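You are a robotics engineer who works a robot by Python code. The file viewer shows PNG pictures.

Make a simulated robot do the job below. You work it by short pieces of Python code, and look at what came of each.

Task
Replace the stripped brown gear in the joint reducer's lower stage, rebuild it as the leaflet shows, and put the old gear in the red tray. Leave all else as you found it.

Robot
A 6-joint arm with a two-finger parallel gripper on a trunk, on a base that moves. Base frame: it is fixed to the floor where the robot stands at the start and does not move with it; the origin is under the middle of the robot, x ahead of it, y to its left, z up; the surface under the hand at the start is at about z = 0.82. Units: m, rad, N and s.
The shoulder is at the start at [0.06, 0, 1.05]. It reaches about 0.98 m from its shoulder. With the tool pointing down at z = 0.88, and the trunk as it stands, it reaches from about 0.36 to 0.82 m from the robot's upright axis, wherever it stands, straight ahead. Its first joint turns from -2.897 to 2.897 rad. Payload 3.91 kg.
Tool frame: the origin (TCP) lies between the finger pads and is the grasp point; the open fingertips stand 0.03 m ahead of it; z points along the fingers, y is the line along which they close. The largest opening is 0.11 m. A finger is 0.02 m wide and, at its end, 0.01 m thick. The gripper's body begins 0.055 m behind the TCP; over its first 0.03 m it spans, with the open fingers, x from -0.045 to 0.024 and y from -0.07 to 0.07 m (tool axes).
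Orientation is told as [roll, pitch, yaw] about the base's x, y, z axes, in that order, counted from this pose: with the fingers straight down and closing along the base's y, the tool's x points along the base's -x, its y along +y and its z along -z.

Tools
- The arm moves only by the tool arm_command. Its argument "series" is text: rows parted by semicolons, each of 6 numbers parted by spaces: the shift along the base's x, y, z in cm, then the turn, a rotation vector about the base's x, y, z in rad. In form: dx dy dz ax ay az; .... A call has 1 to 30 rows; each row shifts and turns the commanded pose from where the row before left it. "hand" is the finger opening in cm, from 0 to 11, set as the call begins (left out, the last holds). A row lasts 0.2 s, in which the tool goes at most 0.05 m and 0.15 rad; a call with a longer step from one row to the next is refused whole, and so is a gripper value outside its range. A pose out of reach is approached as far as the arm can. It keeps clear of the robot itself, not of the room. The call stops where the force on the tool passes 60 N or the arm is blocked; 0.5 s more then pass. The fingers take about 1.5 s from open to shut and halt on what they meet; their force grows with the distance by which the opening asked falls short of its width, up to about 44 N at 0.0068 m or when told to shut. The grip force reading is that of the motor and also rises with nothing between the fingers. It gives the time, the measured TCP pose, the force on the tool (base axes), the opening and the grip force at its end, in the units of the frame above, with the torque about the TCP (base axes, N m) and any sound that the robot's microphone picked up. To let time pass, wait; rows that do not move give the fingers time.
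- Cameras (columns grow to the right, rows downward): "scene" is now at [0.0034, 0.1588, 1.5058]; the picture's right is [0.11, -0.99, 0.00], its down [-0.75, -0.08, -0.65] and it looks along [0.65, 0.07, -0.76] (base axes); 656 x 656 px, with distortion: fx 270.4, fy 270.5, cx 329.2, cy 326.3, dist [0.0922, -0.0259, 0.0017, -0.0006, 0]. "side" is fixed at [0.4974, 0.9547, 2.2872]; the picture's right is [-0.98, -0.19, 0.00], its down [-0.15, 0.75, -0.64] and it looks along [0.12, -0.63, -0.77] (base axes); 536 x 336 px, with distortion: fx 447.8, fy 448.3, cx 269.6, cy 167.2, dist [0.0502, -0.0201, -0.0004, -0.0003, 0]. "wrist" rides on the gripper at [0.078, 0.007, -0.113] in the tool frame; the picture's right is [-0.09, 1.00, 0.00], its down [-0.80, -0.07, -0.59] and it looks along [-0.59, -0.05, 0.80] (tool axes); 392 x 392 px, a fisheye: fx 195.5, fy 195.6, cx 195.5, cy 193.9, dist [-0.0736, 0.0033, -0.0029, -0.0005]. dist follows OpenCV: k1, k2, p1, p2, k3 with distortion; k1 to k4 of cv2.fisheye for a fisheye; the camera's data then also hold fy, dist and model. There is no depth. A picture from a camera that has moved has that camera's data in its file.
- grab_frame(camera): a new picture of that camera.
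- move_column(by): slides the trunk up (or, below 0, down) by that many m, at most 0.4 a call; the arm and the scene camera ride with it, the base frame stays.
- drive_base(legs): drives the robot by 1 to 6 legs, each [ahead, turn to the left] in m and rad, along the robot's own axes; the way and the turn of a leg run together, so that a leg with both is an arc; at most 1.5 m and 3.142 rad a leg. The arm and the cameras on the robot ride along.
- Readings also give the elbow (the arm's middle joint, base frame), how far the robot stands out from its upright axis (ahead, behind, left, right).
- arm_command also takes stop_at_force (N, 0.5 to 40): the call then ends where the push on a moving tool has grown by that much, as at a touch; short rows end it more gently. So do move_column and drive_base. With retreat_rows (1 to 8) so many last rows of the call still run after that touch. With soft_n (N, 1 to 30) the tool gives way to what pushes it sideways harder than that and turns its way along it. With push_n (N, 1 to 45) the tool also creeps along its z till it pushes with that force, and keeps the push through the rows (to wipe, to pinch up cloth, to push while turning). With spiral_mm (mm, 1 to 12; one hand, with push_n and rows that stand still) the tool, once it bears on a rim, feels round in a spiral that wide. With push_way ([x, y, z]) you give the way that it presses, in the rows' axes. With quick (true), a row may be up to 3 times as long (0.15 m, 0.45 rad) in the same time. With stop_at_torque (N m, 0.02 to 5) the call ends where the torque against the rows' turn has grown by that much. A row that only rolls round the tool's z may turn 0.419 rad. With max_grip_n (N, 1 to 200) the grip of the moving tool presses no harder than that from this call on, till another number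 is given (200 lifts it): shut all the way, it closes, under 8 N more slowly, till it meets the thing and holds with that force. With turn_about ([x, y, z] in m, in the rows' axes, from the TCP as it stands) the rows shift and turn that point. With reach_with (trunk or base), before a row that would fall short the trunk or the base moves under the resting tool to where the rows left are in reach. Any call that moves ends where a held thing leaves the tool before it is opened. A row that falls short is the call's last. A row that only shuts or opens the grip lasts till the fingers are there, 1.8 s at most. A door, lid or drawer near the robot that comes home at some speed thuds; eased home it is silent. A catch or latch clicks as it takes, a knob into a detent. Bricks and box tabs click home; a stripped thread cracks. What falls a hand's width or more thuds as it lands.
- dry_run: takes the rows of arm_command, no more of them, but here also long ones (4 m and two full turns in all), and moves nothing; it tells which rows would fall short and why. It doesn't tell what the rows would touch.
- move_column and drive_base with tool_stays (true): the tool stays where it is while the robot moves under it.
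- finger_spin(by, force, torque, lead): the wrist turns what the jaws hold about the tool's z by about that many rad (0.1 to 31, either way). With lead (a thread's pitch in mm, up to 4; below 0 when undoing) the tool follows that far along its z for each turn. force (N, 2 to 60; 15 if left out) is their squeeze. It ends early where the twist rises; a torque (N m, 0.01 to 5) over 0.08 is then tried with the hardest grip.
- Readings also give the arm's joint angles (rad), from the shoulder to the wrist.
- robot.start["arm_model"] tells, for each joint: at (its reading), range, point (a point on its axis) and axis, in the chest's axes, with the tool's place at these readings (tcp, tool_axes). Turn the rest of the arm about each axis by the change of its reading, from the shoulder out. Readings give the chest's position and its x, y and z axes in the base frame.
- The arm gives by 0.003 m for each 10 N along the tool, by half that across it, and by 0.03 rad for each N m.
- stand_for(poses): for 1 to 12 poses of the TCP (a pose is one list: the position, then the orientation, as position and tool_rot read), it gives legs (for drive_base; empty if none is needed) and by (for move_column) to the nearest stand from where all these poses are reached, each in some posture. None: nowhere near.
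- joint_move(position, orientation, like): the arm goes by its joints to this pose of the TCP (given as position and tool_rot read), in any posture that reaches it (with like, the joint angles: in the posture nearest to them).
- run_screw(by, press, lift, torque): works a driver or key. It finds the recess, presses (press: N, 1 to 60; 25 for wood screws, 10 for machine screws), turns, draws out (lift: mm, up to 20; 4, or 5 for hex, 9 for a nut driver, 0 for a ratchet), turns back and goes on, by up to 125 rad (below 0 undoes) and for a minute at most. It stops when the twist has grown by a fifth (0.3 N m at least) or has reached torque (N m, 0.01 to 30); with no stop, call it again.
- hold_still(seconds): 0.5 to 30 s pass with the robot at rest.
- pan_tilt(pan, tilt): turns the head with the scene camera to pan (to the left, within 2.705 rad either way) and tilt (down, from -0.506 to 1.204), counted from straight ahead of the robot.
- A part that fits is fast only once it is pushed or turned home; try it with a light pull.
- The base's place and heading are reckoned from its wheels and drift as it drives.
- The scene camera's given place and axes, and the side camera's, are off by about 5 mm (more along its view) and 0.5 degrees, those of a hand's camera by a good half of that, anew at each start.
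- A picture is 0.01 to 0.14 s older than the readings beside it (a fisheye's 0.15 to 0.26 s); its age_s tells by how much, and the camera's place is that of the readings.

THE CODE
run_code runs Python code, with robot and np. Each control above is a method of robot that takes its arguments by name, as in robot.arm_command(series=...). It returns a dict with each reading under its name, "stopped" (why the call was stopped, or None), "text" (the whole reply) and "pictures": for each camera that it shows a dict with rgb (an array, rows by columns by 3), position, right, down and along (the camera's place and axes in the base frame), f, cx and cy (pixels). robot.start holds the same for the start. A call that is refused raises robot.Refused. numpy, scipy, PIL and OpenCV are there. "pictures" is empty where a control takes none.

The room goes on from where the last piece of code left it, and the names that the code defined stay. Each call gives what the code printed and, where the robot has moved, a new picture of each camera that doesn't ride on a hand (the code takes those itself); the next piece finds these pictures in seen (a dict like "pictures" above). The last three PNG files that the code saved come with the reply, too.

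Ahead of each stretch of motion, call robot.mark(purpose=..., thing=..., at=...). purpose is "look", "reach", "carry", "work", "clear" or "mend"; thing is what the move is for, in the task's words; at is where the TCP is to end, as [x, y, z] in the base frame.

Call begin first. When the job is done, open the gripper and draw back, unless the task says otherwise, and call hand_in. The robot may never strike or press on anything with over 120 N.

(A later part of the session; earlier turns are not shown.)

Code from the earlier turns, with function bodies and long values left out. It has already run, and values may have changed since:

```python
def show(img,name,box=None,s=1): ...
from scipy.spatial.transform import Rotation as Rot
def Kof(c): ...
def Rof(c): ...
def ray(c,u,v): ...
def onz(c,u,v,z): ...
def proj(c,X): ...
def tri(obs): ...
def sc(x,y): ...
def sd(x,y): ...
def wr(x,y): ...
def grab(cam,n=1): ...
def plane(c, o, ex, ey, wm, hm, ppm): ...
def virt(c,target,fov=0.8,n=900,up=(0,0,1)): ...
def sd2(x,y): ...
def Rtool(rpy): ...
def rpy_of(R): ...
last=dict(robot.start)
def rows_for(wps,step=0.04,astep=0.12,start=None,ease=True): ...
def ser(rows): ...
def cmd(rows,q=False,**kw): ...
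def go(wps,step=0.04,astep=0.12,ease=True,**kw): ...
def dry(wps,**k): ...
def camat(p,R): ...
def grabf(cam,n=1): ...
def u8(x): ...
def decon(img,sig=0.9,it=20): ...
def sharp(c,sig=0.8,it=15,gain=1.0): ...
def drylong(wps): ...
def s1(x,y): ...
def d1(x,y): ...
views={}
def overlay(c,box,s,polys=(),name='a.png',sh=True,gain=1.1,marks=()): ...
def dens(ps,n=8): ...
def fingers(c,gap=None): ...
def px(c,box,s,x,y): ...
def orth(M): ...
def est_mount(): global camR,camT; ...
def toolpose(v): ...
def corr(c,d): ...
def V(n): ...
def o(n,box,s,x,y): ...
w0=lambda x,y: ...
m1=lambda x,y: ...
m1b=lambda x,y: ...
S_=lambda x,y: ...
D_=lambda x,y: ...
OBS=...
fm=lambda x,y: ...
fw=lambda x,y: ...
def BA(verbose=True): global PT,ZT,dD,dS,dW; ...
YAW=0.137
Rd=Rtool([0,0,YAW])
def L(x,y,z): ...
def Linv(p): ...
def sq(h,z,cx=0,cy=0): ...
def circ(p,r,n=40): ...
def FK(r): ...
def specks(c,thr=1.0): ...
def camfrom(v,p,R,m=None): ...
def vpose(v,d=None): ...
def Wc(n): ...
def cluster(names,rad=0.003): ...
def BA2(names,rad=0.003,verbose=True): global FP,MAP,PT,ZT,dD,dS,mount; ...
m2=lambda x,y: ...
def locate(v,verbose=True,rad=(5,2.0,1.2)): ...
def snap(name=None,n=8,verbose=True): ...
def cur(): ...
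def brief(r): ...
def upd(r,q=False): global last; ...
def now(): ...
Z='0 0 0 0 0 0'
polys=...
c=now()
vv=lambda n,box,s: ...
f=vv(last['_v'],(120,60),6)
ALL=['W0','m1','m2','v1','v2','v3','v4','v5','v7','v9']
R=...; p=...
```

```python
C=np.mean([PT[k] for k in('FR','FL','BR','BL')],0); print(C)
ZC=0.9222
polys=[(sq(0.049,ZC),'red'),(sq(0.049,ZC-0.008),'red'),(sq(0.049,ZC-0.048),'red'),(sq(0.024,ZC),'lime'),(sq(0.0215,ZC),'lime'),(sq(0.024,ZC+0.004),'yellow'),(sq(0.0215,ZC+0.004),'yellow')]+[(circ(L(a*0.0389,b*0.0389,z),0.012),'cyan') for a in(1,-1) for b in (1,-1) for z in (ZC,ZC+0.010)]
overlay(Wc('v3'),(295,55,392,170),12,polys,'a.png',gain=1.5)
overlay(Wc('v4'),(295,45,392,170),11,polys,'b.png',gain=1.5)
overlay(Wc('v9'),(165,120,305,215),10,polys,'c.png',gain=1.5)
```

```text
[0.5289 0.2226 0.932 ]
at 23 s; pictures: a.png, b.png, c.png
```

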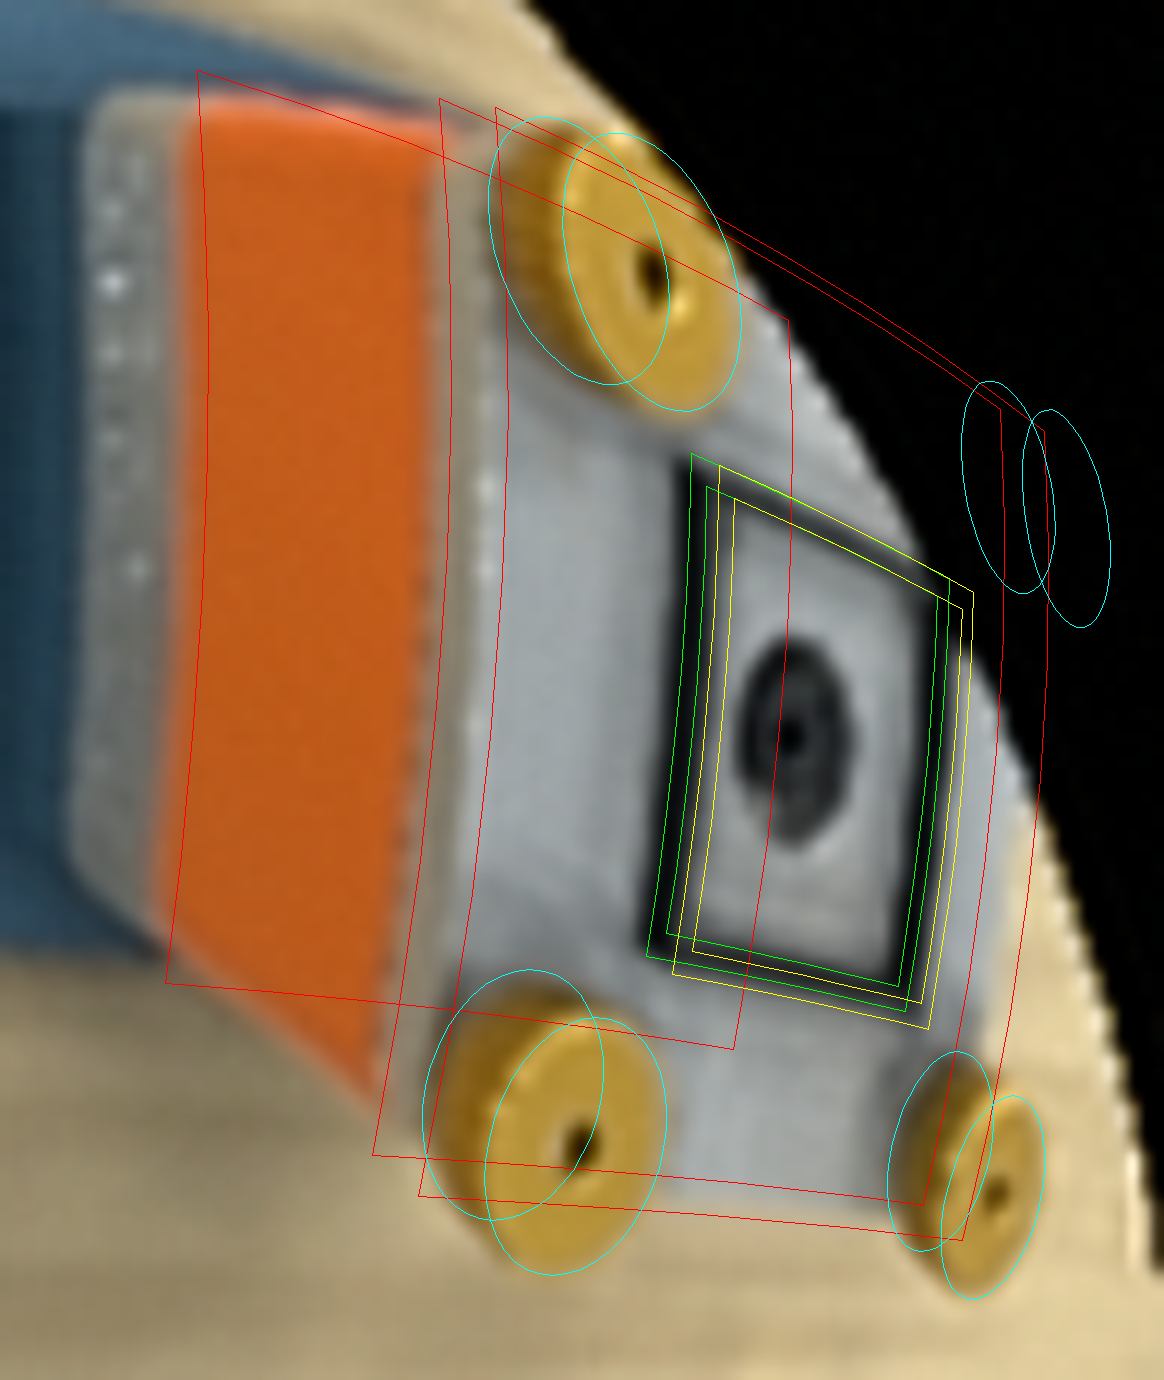

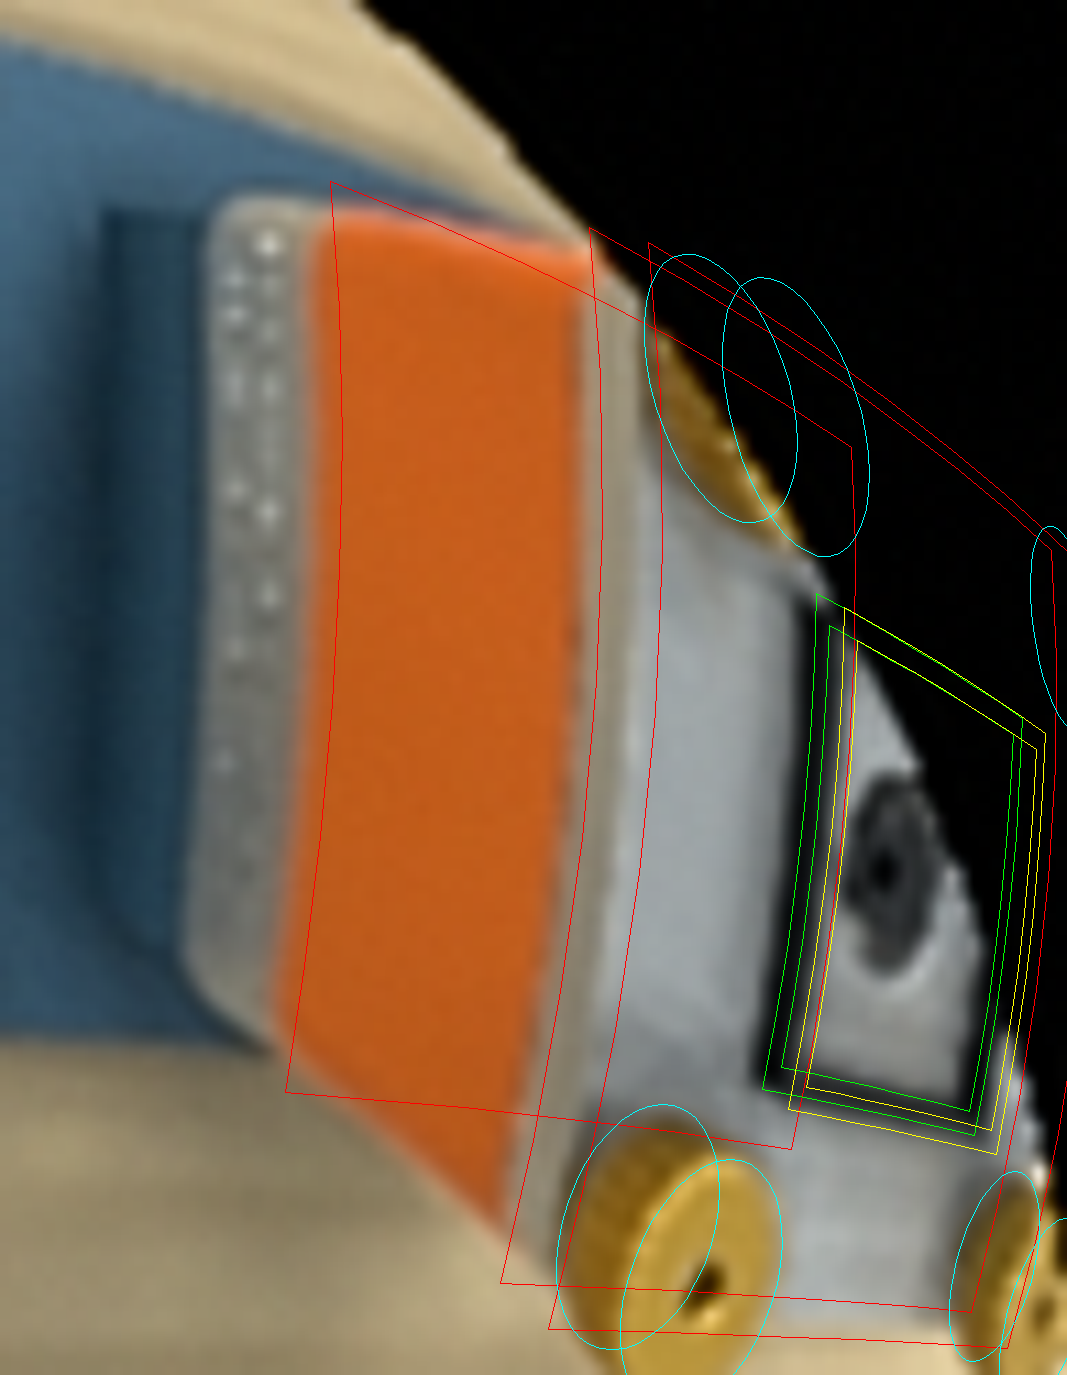

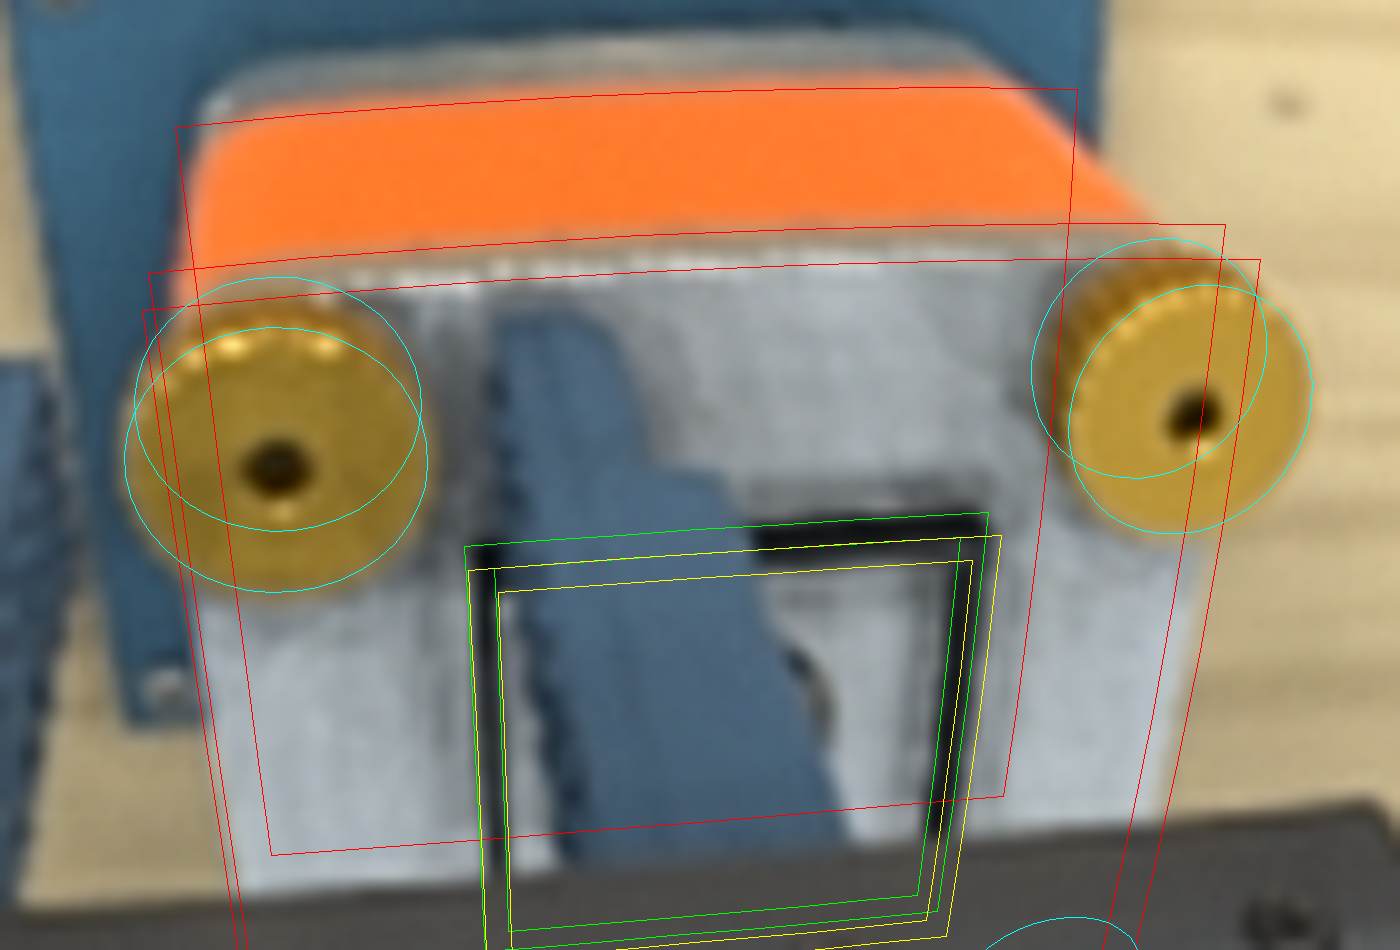

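```python
def goto(p,R=None,step=0.01,settle=1,**kw):
    rows=rows_for([(p,R)],step=step,ease=False)
    return cmd(np.vstack([rows]+[np.zeros((1,6))]*settle),**kw)
r=goto(L(-.0393,-.0389,0.9565),Rd)
robot.mark(purpose='work',thing='front right thumb nut: undo',at=L(-.039,-.039,0.958).tolist())
r=cmd(Z,hand=0)
r=cmd('0 0 0 0 0 0.1;0 0 0 0 0 0.2;0 0 0 0 0 0.25;0 0 0 0 0 0.25;'+Z,stop_at_torque=0.8)
c=now()
overlay(c,(120,60,340,215),6,polys+fingers(c),'a.png',gain=1.4)
```

```text
t=23.9 pos [0.4942, 0.1801, 0.957] rot [-0.002, -0.003, 0.143] F [0.1, 0.0, 0.2] T [-0.02, 0.0, 0.01] gap 0.0359 gf 0.0 
    vis n=34 rms=0.61 d [-0.5 -1.9 -0.3  1.6  0.4 -0.7] pos [0.4937 0.1782 0.9567] rpy [-0.0003 -0.0029  0.1423] local [-40.94 -39.23 956.73]
t=24.6 pos [0.4943, 0.1804, 0.9568] rot [0.001, -0.004, 0.138] F [-0.5, 3.3, 0.3] T [0.02, -0.03, -0.04] gap 0.0236 gf 43.4 
    mean force: [-0.19, 1.53, -0.13]
    vis n=34 rms=0.77 d [ 0.1 -1.5 -0.6 -0.6  1.3  1.4] pos [0.4944 0.1789 0.9562] rpy [ 0.0006 -0.0026  0.1394] local [-40.17 -38.63 956.23]
t=26.0 pos [0.4945, 0.1799, 0.9569] rot [-0.002, -0.002, 0.94] F [3.1, 0.7, 0.1] T [0.01, 0.04, -0.01] gap 0.0236 gf 43.5 
    vis n=11 rms=1.18 d [ 0.4 -2.2 -0.5 -0.7  0.3 -9.5] pos [0.4949 0.1777 0.9564] rpy [-0.0021 -0.0013  0.9305] local [-39.76 -39.91 956.36]
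at 26 s; pictures: scene, side, a.png
```

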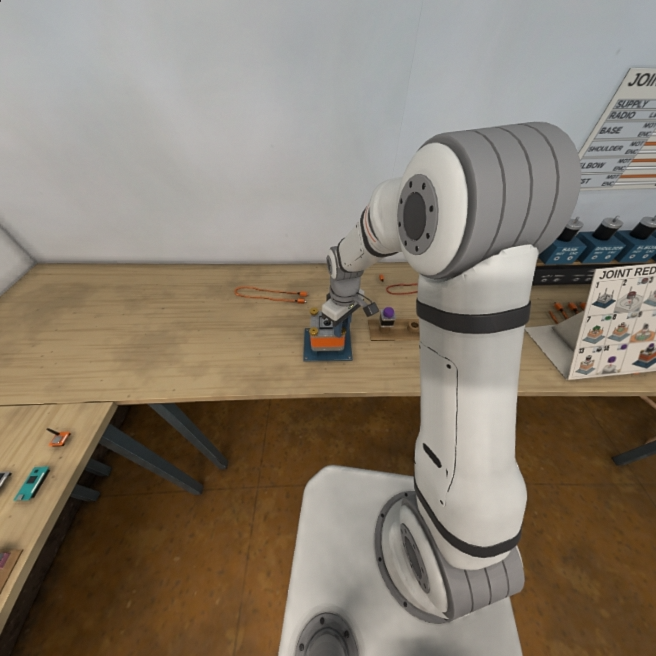

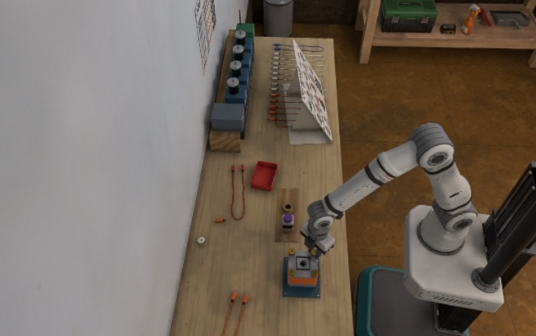

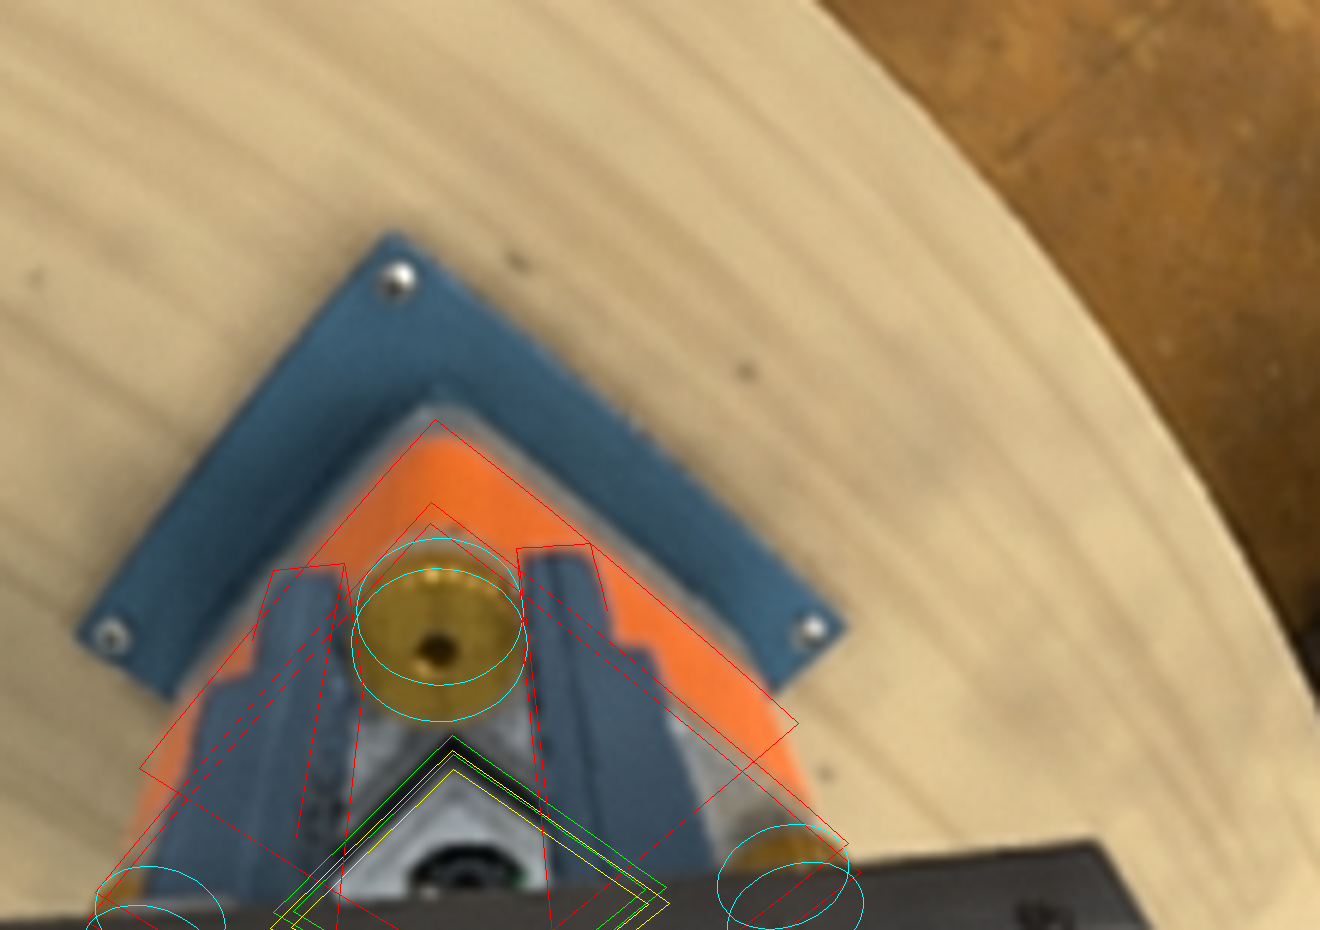

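```python
import time
old=last['_v']; print(old)
g=robot.grab_frame(camera='wrist'); print({k:v for k,v in g.items() if k!='pictures'}, g['pictures']['wrist']['age_s'])
time.sleep(0.5)
c=snap(n=12)
print(np.abs(views[old]['rgb']-c['rgb'])[60:200,100:300].mean())
p,R=FK(last); print(p,rpy_of(R))
for n in ('v10','v11','v12','v13'):
    v=views[n]; p,R=vpose(v); pf,Rf=FK(v['r']); pc,Rc=toolpose(v)
    print(n,'read-vis',np.round((v['tcp']-p)*1000,1),'FK-vis',np.round((pf-p)*1000,1),'cam-vis',np.round((pc-p)*1000,1),'| rot',np.round((rpy_of(v['R'])-rpy_of(R))*1000,1),np.round((rpy_of(Rf)-rpy_of(R))*1000,1))
```

```text
v12
{'stopped': None, 'text': 'taken', 'taken': ''} 0.217
    vis n=11 rms=1.29 d [ 0.4 -2.3 -0.4 -0.1  0.6 -9.1] pos [0.4949 0.1776 0.9565] rpy [-0.0016 -0.0015  0.9309] local [-39.78 -39.95 956.49]
0.88305104
[0.4946 0.1799 0.9556] [-0.0011 -0.0046  0.9373]
v10 read-vis [0.5 1.9 0.3] FK-vis [ 0.6  1.9 -1.1] cam-vis [ 0.   1.2 -2.1] | rot [-1.7 -0.1  0.7] [-0.8 -1.1  1.7]
v11 read-vis [-0.1  1.5  0.6] FK-vis [-0.2  0.9 -1. ] cam-vis [-0.9  1.  -0.1] | rot [ 0.4 -1.4 -1.4] [-0.3 -0.1 -3.6]
v12 read-vis [-0.4  2.2  0.5] FK-vis [-0.3  2.2 -0.7] cam-vis [ 0.   2.2 -1.1] | rot [ 0.1 -0.7  9.5] [ 1.  -3.3  6.9]
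v13 read-vis [-0.4  2.3  0.4] FK-vis [-0.3  2.3 -0.9] cam-vis [ 0.   2.2 -1.2] | rot [-0.4 -0.5  9.1] [ 0.4 -3.1  6.5]
at 26 s; pictures: none, as the robot has not moved
```

```python
r=cmd('0.03 0 0.005 0 0 0.25;0.02 0 0.005 0 0 0.3;0 0 0 0 0 0.2;'+Z+';'+Z)
print(last['_v'])
ALL+=['v10','v13',last['_v']]
SR=np.array([0.0015,0.0015,0.004])
BA2(ALL,0.004,False); BA2(ALL,0.002)
for k in PT: 
    if k[:2]!='t_': print(k,PT[k],Linv(PT[k])*1000)
c=now()
overlay(c,(120,60,340,215),6,polys+fingers(c),'a.png',gain=1.4)
```

```text
t=27.0 pos [0.4961, 0.1786, 0.9573] rot [-0.001, -0.005, 1.686] F [1.9, -0.1, 1.5] T [0.01, 0.03, -0.08] gap 0.0236 gf 43.6 
    mean force: [0.61, -0.13, 0.69]
    vis n=12 rms=0.97 d [ 0.4 -2.1 -0.9 -0.9  1.1 -5.5] pos [0.4965 0.1765 0.9564] rpy [ 0.0002 -0.0042  1.6804] local [-38.35 -41.29 956.39]
v14
mount [-1.5766  1.6985 -3.5611 -5.6229  4.6432  5.9157] +- [0.4077 0.2291 0.8163 1.3452 1.2584 1.3822] ZT 0.8183818264152873 0.0009961643179326068 FP [0.0092 0.03   0.0006] nspecks 58 rms 0.7383817073442727 out 14 847
mount [-1.5152  1.6803 -3.566  -5.936   4.7898  5.8981] +- [0.4106 0.2293 0.8193 1.3526 1.2598 1.3821] ZT 0.818377818444705 0.0009989715299782514 FP [0.0092 0.03   0.0007] nspecks 53 rms 0.6090125227734415 out 4 811
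W0 28 [ 0.11  0.18  0.47  0.6  -0.32  1.  ]
m1 52 [-1.04  0.42 -0.04 -1.88  1.19  2.15]
m2 27 [ 0.76  0.26 -0.92 -0.3  -0.33 -0.2 ]
v1 25 [ 0.83  0.7  -0.25  0.68  0.07 -0.48]
v2 26 [-0.74  0.6   0.28  0.49 -0.   -0.63]
v3 23 [-0.19  0.61  0.19 -0.1  -0.45 -0.27]
v4 20 [ 0.13 -0.05  0.18 -0.04 -0.67 -0.02]
v5 17 [ 0.16  0.03  0.17 -0.   -0.51 -0.71]
v7 26 [-0.   -0.32  0.62 -1.35  0.7   3.19]
v9 25 [-0.19  0.21 -0.02 -0.79 -0.28  0.76]
v10 21 [-0.5  -1.56 -0.12  1.01  0.1  -0.32]
v13 10 [ 0.4  -1.69 -0.08  0.39  0.54 -9.16]
v14 10 [ 0.03 -1.24 -0.57 -0.55  0.72 -5.5 ]
post1 [0.6081 0.0438 0.8552] [  54.1016 -187.9578  855.2043]
post2 [ 0.6219 -0.0506  0.8419] [  54.8082 -283.3746  841.8682]
FR [0.4957 0.1791 0.9325] [-38.791  -38.5849 932.4704]
FL [0.4846 0.256  0.9338] [-39.3037  39.1086 933.8399]
BR [0.5721 0.19   0.9327] [ 38.3556 -38.2719 932.6568]
BL [0.5615 0.2668 0.9326] [ 38.3265  39.2536 932.5643]
spare [0.9156 0.1494 0.8321] [ 373.1226 -125.3775  832.0756]
knob [0.5286 0.2233 0.9732] [ -0.1287   0.7272 973.2094]
at 27 s; pictures: scene, side, a.png
```

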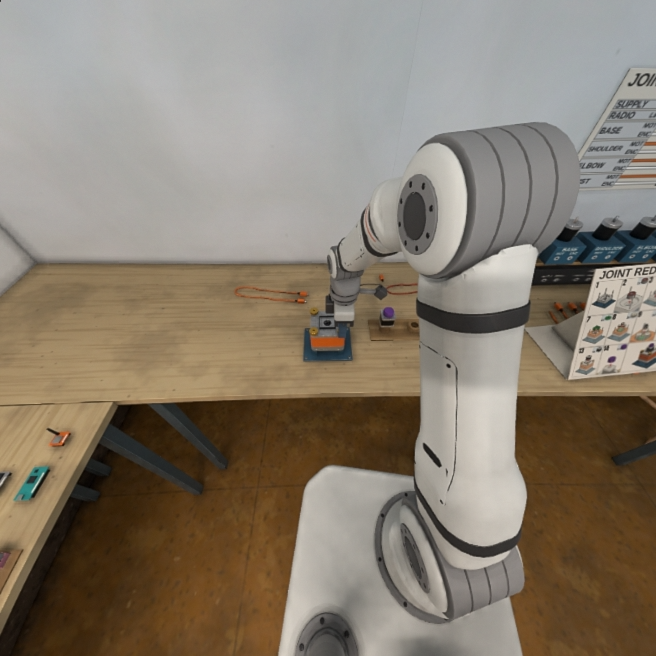

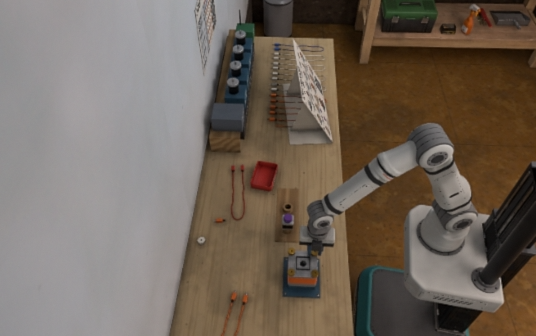

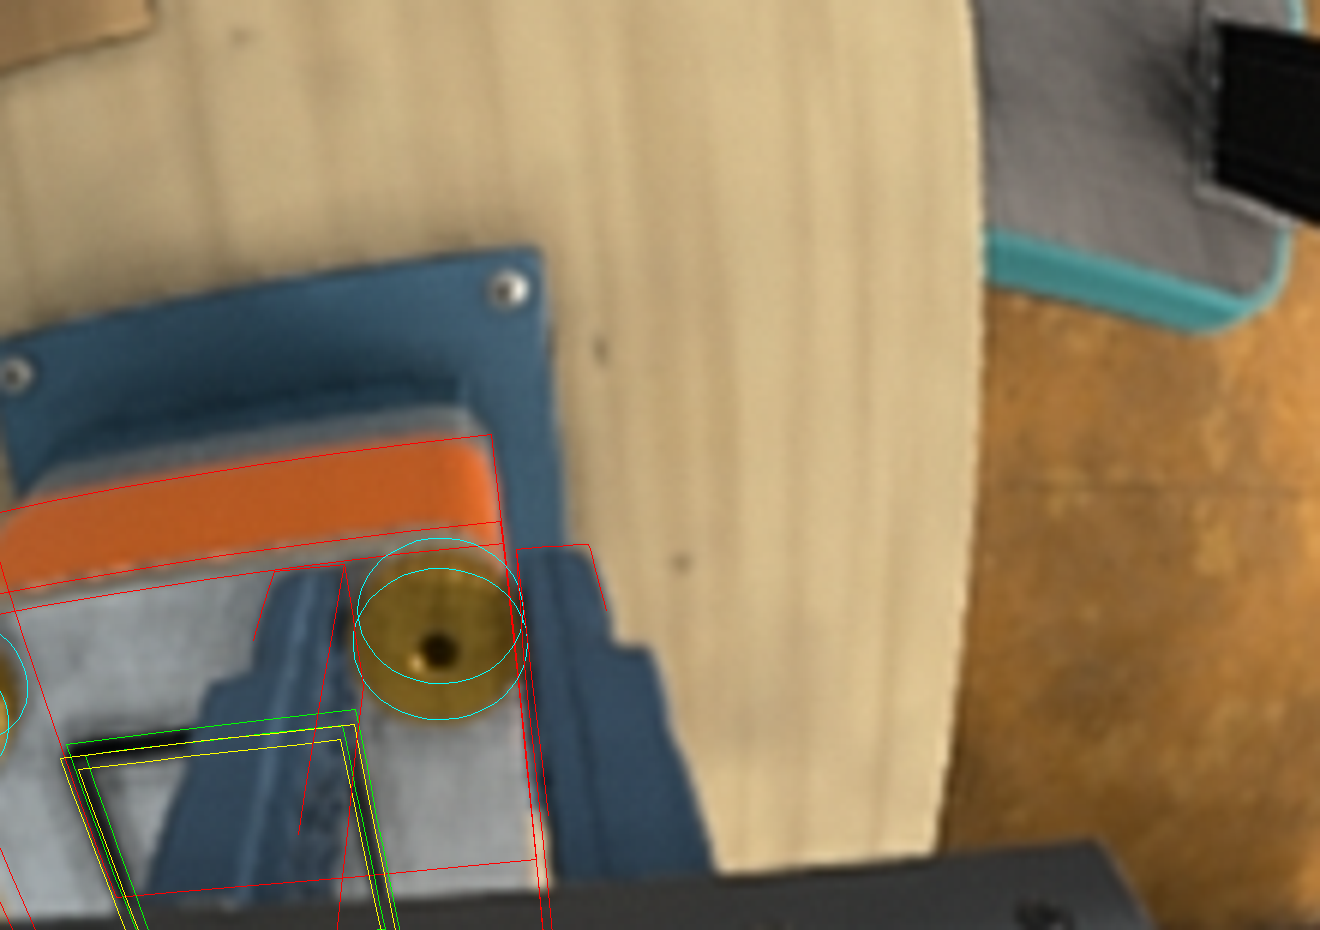

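```python
C=np.mean([PT[k] for k in('FR','FL','BR','BL')],0); print(C)
def turn_to(p,R,hand=None,settle=1,maxa=0.4,lead0=0,**kw):
    p0,R0_=cur(); rv=Rot.from_matrix(R@R0_.T).as_rotvec(); n=max(1,int(np.ceil(abs(rv[2])/maxa)))
    return p0,rv,n
p0,R0_=cur()
tgt=L(-.0388,-.0388,0.9582)
r=cmd(Z,hand=3.3,q=True)
d=(tgt-p0)*100
r=cmd(np.vstack([[0,0,0,0,0,-0.35]]*4+[np.r_[d,0,0.003,-0.14],np.zeros(6)]))
r=upd(robot.finger_spin(by=-6.28,force=20,lead=-0.8))
print(r['text'])
c=now()
overlay(c,(120,60,340,215),6,polys+fingers(c),'a.png',gain=1.4)
```

```text
[0.5285 0.223  0.9329]
t=29.4 pos [0.4947, 0.1818, 0.9574] rot [-0.004, 0.0, 0.146] F [-0.1, -0.2, 1.0] T [-0.05, 0.03, 0.03] gap 0.0325 gf 0.2 
    vis n=33 rms=0.59 d [-0.8 -0.7  1.3  1.   0.7 -2.8] pos [0.4939 0.1811 0.9587] rpy [-0.0029  0.0005  0.1432] local [-39.99 -36.76 958.7 ]
t=62.6 pos [0.495, 0.1793, 0.9583] rot [-0.002, 0.008, 0.143] F [0.3, 0.6, 0.4] T [0.01, -0.02, -0.01] gap 0.0379 gf 0.1 
    mean force: [-0.24, -0.13, 0.2] | fingers rolled: -6.283 | strokes: 4
    vis n=36 rms=0.65 d [0.  0.1 0.2 0.4 0.5 3.3] pos [0.495  0.1794 0.9585] rpy [-0.0015  0.0084  0.1463] local [-39.09 -38.54 958.52]
time_s: 62.6
position: [0.495, 0.1793, 0.9583]
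tool_rot: [-0.002, 0.008, 0.143]
ft_force: [0.3, 0.6, 0.4]
mean force: [-0.24, -0.13, 0.2]
wrist_torque: [0.01, -0.02, -0.01]
finger_gap: 0.0379
finger_force: 0.1
joint angles: [-0.391, 0.396, 0.0, 1.983, 0.002, 0.771, 0.244]
elbow: [0.2386, 0.0732, 1.4031]
trunk travel left (down, up): [-0.475, 0.135]
robot x, y, heading: [-0.0035, 0.0018, 0.002]
stands out: [0.554, 0.26, 0.263, 0.263]
chest position: [0.0001, 0.0006, 1.0495]
chest axes: [[1.0, 0.0, -0.0001], [0.0, 1.0, 0.0], [0.0001, 0.0, 1.0]]
head pan, tilt: [0.11, 0.857]
fingers rolled: -6.283
strokes: 4
at 63 s; pictures: scene, side, a.png
```

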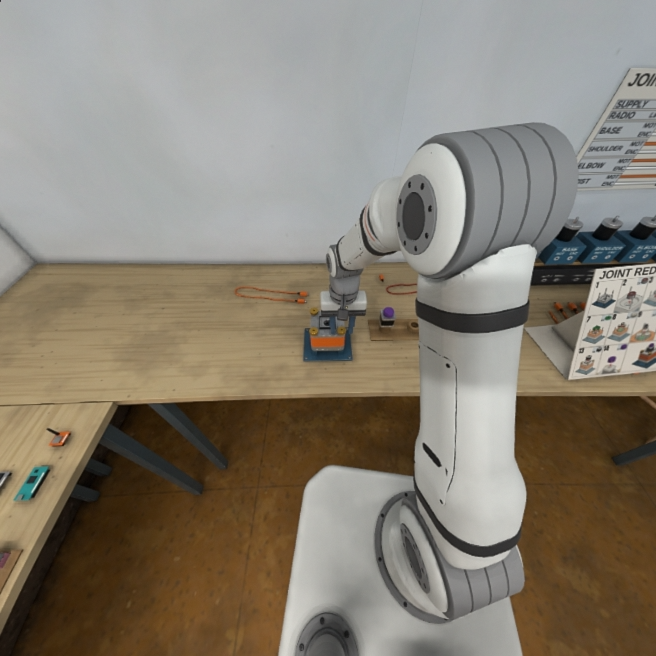

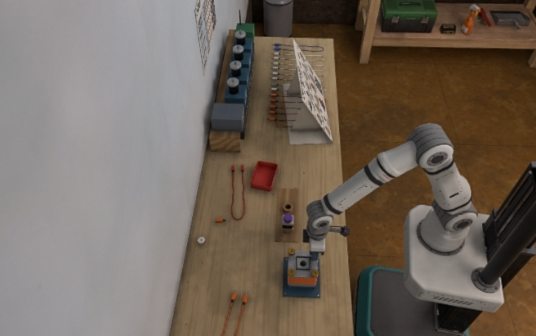

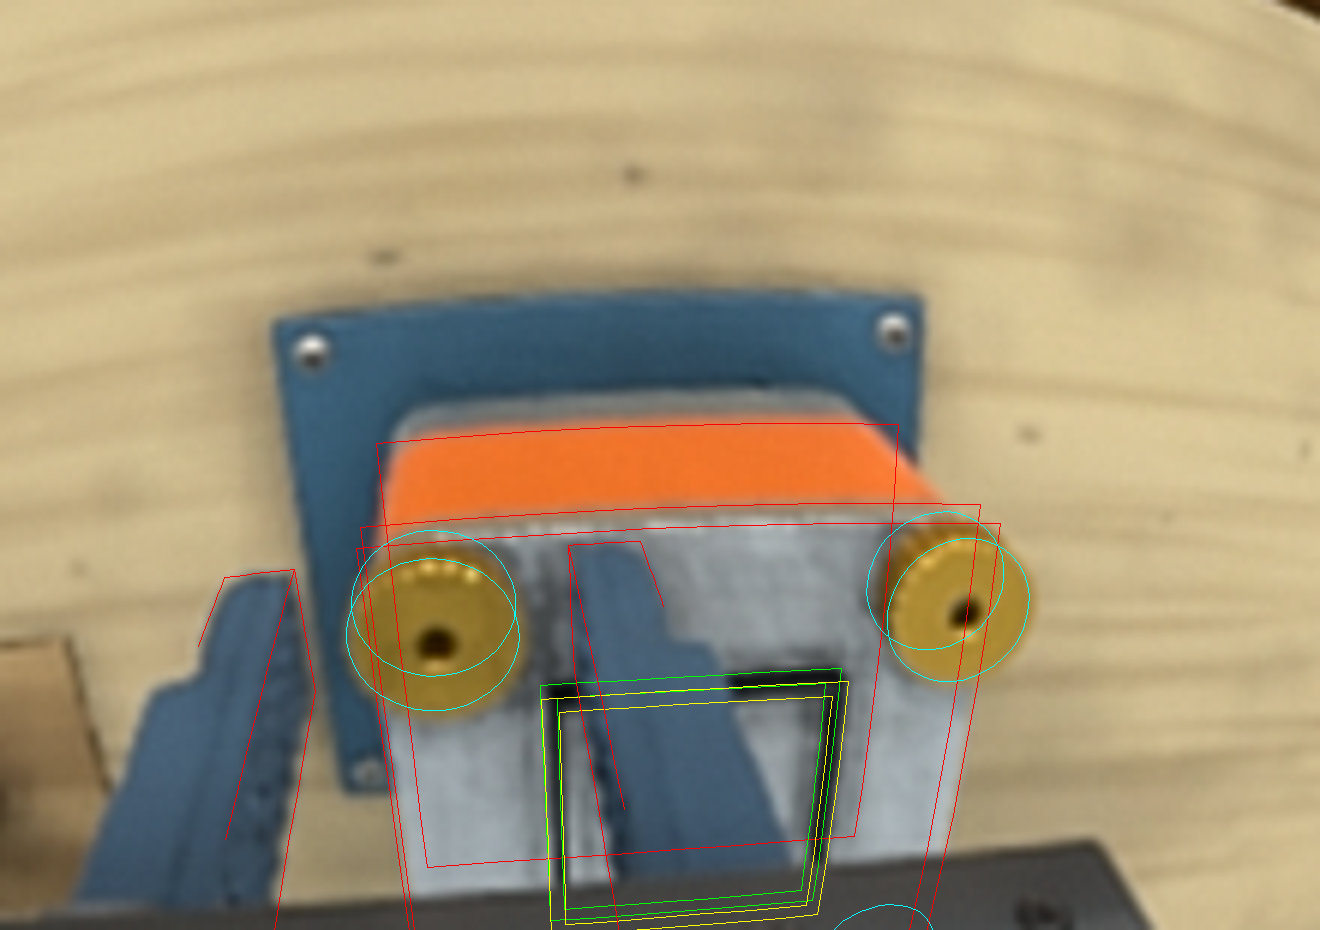

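```python
t0=time.time()
r=upd(robot.finger_spin(by=-25,force=20,lead=-0.8))
print(time.time()-t0)
c=now()
overlay(c,(120,60,340,215),6,polys+fingers(c),'a.png',gain=1.4)
```

```text
t=124.1 pos [0.4958, 0.1807, 0.9604] rot [0.009, -0.013, 2.947] F [-0.5, -0.4, -0.4] T [-0.01, -0.01, 0.01] gap 0.0378 gf 0.1 
    mean force: [-0.26, -0.01, 0.17] | fingers rolled: -15.359 | strokes: 6
    vis n=27 rms=0.60 d [ 0.7 -1.6  1.4  0.8 -1.8  0.8] pos [0.4965 0.1791 0.9618] rpy [ 0.0079 -0.0114  2.9478] local [-37.64 -39.04 961.8 ]
100.50304365158081
at 124 s; pictures: scene, side, a.png
```

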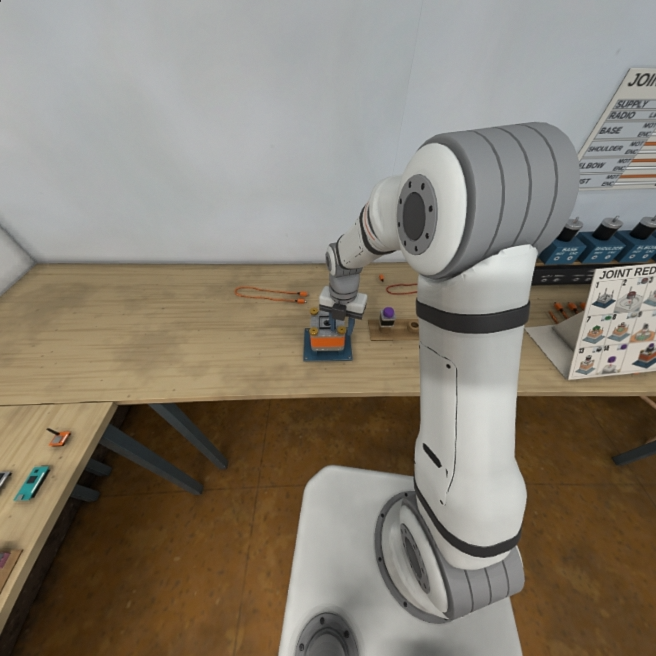

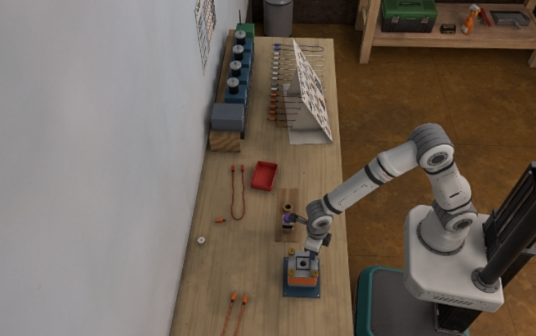

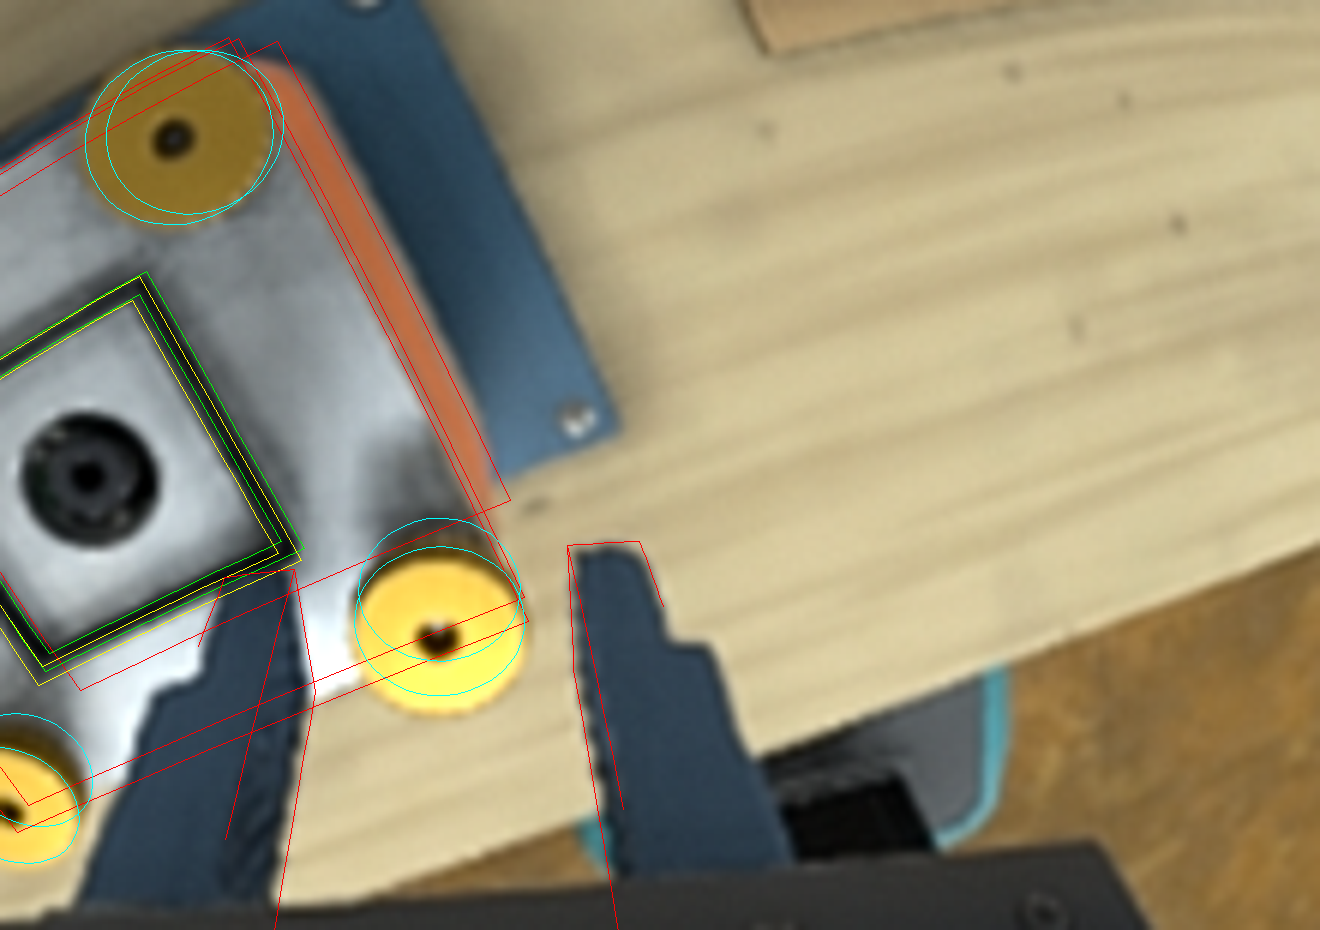

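```python
print(r['text'])
vn=last['_v']; print(vn)
f=vv(vn,(120,60),6); OBS['BR'].append(f(173,139))
ALL+=['v17',vn]
BA2(ALL,0.004,False); BA2(ALL,0.002)
C=np.mean([PT[k] for k in('FR','FL','BR','BL')],0); print(C)
for k in PT: 
    if k[:2]!='t_': print(k,PT[k],Linv(PT[k])*1000)
def zon(c,u,v,xy):
    d=ray(c,u,v); p=c['position']; t=((np.array(xy[:2])-p[:2])@d[:2])/(d[:2]@d[:2]); X=p+t*d; return X, np.linalg.norm(X[:2]-xy[:2])
for n,x,y in (('v9',436,640),('v14',438,651),('v17',436,644),(vn,438,641)):
    _,u,v=o(n,(120,60),6,x,y); print(n,zon(Wc(n),u,v,PT['FR']))
```

```text
time_s: 124.1
position: [0.4958, 0.1807, 0.9604]
tool_rot: [0.009, -0.013, 2.947]
ft_force: [-0.5, -0.4, -0.4]
mean force: [-0.26, -0.01, 0.17]
wrist_torque: [-0.01, -0.01, 0.01]
finger_gap: 0.0378
finger_force: 0.1
joint angles: [-0.393, 0.394, 0.0, 1.976, 0.0, 0.789, -2.553]
elbow: [0.235, 0.072, 1.4073]
trunk travel left (down, up): [-0.475, 0.135]
robot x, y, heading: [-0.0035, 0.0018, 0.002]
stands out: [0.598, 0.26, 0.263, 0.263]
chest position: [0.0001, 0.0006, 1.0495]
chest axes: [[1.0, 0.0, -0.0001], [0.0, 1.0, 0.0], [0.0001, 0.0, 1.0]]
head pan, tilt: [0.11, 0.857]
fingers rolled: -15.359
strokes: 6
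v18
mount [-1.5312  1.7763 -4.0053 -4.5602  4.489   5.9074] +- [0.3434 0.2123 0.7505 1.02   1.1563 1.3398] ZT 0.8187399271335953 0.0008928868002893028 FP [0.0092 0.03   0.0009] nspecks 65 rms 0.8145510301552796 out 16 971
mount [-1.5332  1.7392 -3.9772 -4.6049  4.7087  5.8948] +- [0.3434 0.2123 0.7496 1.0267 1.1567 1.3398] ZT 0.8186742208350293 0.000892592362161262 FP [0.0092 0.0301 0.0009] nspecks 59 rms 0.6311566005580412 out 3 923
W0 28 [ 0.15  0.17  0.5   0.65 -0.42  0.99]
m1 52 [-0.85  0.49 -0.15 -1.97  1.21  1.77]
m2 26 [ 0.84  0.31 -1.04 -0.25 -0.38 -0.49]
v1 26 [ 0.9   0.79 -0.36  0.53  0.01 -0.88]
v2 27 [-0.66  0.69  0.15  0.42 -0.07 -1.04]
v3 24 [-0.18  0.64  0.09  0.08 -0.21 -0.43]
v4 20 [ 0.06  0.01  0.1   0.04 -0.68 -0.2 ]
v5 17 [ 0.05  0.09  0.1   0.12 -0.55 -0.83]
v7 27 [ 0.05 -0.24  0.57 -1.42  0.55  2.9 ]
v9 24 [-0.14  0.27 -0.04 -0.76 -0.19  0.26]
v10 24 [-0.48 -1.51 -0.16  1.05 -0.03 -0.55]
v13 10 [ 0.31 -1.31 -0.25  0.14  0.37 -9.42]
v14 10 [-0.22 -0.8  -0.67 -0.4   0.94 -5.88]
v17 24 [-0.06  0.19  0.16  0.37 -0.32  2.86]
v18 21 [ 0.17 -1.35  1.1   0.14 -0.94  0.75]
[0.5284 0.223  0.9331]
post1 [0.6078 0.0439 0.8554] [  54.2409 -188.3277  855.3911]
post2 [ 0.6215 -0.0506  0.842 ] [  54.904  -283.7423  842.0431]
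FR [0.4956 0.1792 0.9328] [-38.4985 -38.9069 932.8173]
FL [0.4845 0.2561 0.9342] [-38.9753  38.7454 934.1862]
BR [0.5722 0.19   0.9327] [ 38.8551 -38.7033 932.7251]
BL [0.5613 0.2668 0.9329] [ 38.6187  38.8649 932.8554]
spare [0.9154 0.1493 0.832 ] [ 373.3026 -125.9198  831.9977]
knob [0.5286 0.2234 0.9735] [  0.2109   0.372  973.5159]
v9 (array([0.4956, 0.1792, 0.9329]), np.float64(6.690267543141429e-06))
v14 (array([0.4957, 0.1792, 0.9333]), np.float64(9.847381585233795e-05))
v17 (array([0.4956, 0.1794, 0.9341]), np.float64(0.00013195129847099445))
v18 (array([0.4955, 0.179 , 0.9376]), np.float64(0.00019570485957684224))
at 124 s; pictures: none, as the robot has not moved
```

```python
r=upd(robot.finger_spin(by=-25,force=20,lead=-1.1))
c=now()
overlay(c,(120,60,340,215),6,fingers(c),'a.png',gain=1.2)
```

```text
t=140.8 pos [0.4959, 0.1794, 0.9667] rot [0.009, -0.008, 2.948] F [-0.2, -0.7, -0.6] T [-0.02, -0.02, -0.01] gap 0.0234 gf 17.3 STOP:it has come off its thread and is still held
    fingers rolled: -3.142 | strokes: 2 | stopped: it has come off its thread and is still held
    vis n=34 rms=0.98 d [ 1.2 -0.6  0.9  1.8  0.5  1.2] pos [0.4971 0.1788 0.9676] rpy [ 0.0073 -0.0088  2.9492] local [-37.02 -39.53 967.56]
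at 141 s; pictures: scene, side, a.png
```

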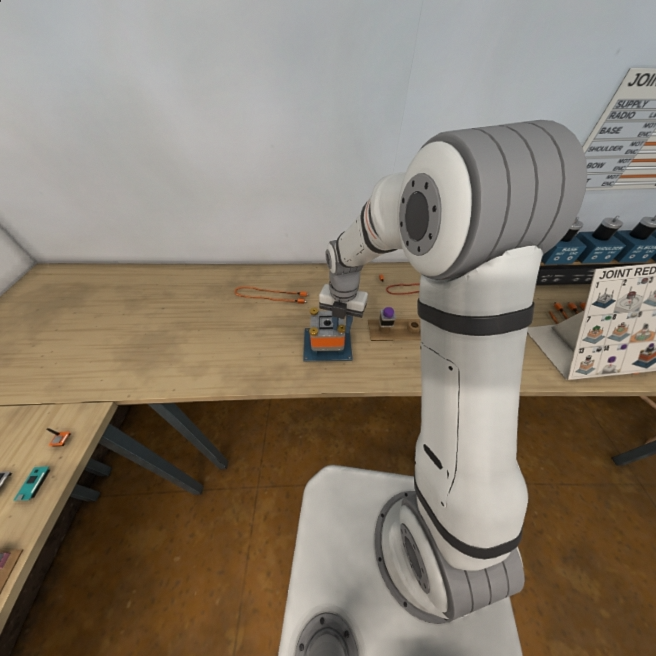

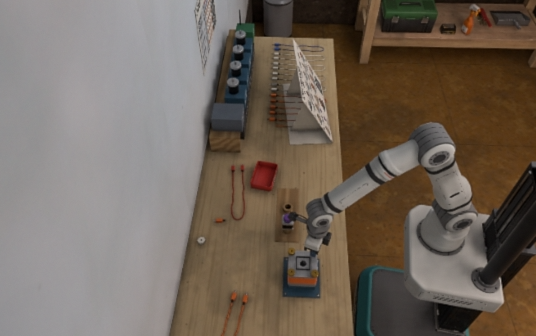

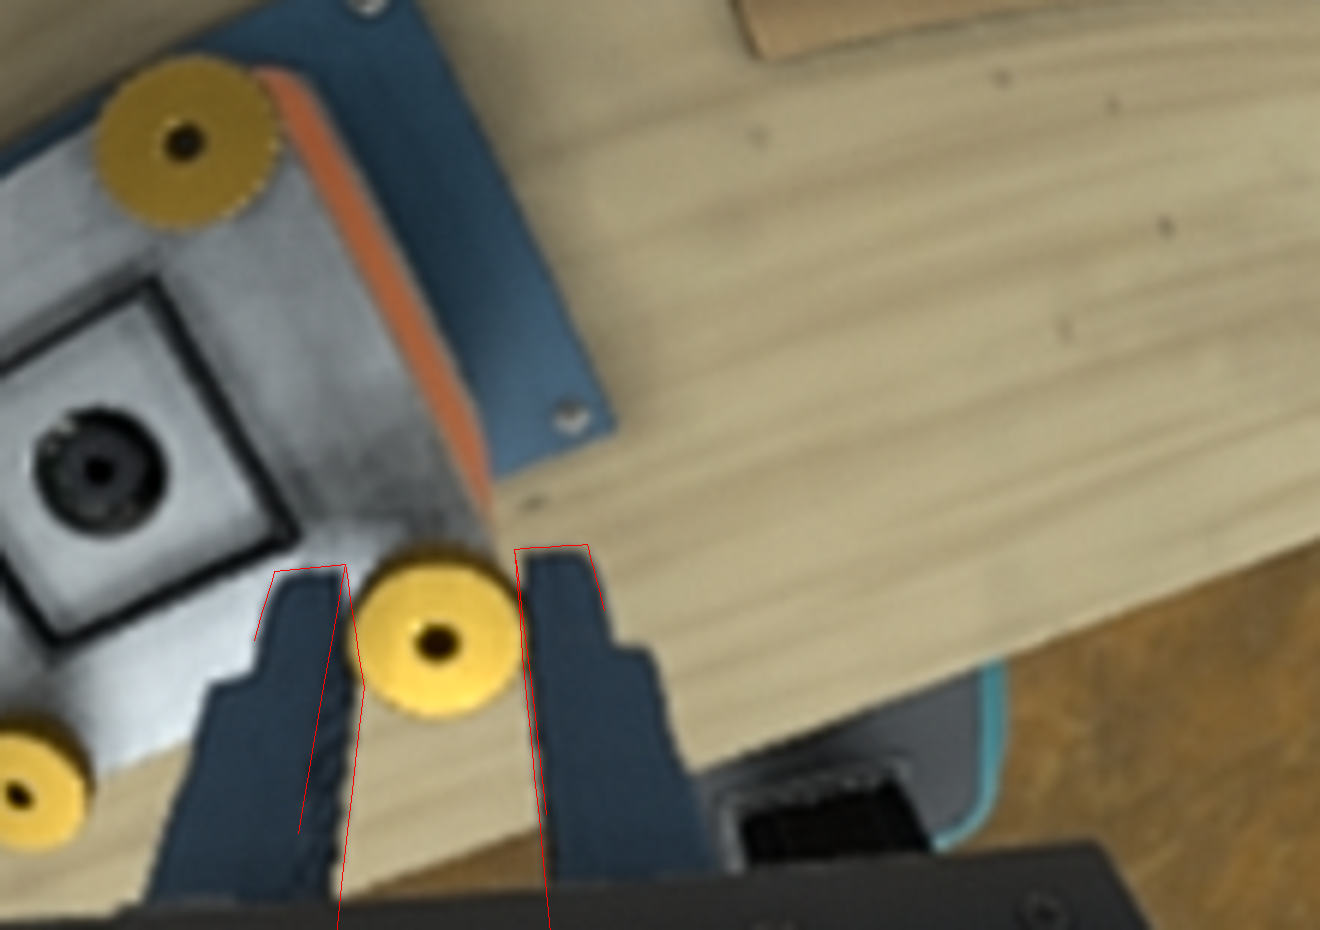

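```python
def Ry(a): return Rtool([0,0,YAW+a])
def relyaw(R): return (rpy_of(R)[2]-YAW+np.pi)%(2*np.pi)-np.pi
PARK={'FR':(-0.085,-0.25),'BR':(-0.085,-0.21),'BL':(-0.085,-0.17),'FL':(-0.085,-0.13)}
def Lp(p,dz=0): q=Linv(p); return q[0],q[1],q[2]+dz
p,R=cur(); x,y=PARK['FR']
robot.mark(purpose='carry',thing='thumb nut to the bench',at=L(x,y,0.855).tolist())
r=go([(p+[0,0,0.018],R),(L(-0.06,-0.11,0.985),Ry(2.4)),(L(x,y+0.02,0.91),Ry(1.75)),(L(x,y,0.865),Ry(1.571))],astep=0.135)
r=cmd('0 0 -0.3 0 0 0;'*6,stop_at_force=2)
c=now()
overlay(c,(120,60,340,215),6,fingers(c),'a.png',gain=1.2)
```

```text
t=143.6 pos [0.4754, -0.0347, 0.8651] rot [0.001, 0.002, 1.708] F [-0.9, -0.8, -1.0] T [-0.04, 0.01, -0.02] gap 0.0229 gf 41.0 
    vis n=6 rms=0.99 d [ 2.2 -0.5  1.1 -0.5 -0.4  2.6] pos [ 0.4776 -0.0352  0.8662] rpy [0.0007 0.0026 1.7106] local [ -85.57 -248.89  866.17]
t=145.1 pos [0.4773, -0.0353, 0.8559] rot [0.001, 0.002, 1.71] F [0.2, -1.1, 0.6] T [0.0, -0.01, 0.0] gap 0.0229 gf 40.9 STOP:stopped in row 5: the force on the tool changed by as much as was asked; the commanded pose now lies on the row's line, as far along as the tool got
    stopped in row 5: the force on the tool changed by as much as was asked; the commanded pose now lies on the row's line, as far along as the tool got
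    vis n=6 rms=1.10 d [ 0.7 -0.1  0.7  0.4  0.1  1.2] pos [ 0.478  -0.0354  0.8566] rpy [0.0011 0.0015 1.7112] local [ -85.19 -249.18  856.59]
at 145 s; pictures: scene, side, a.png
```

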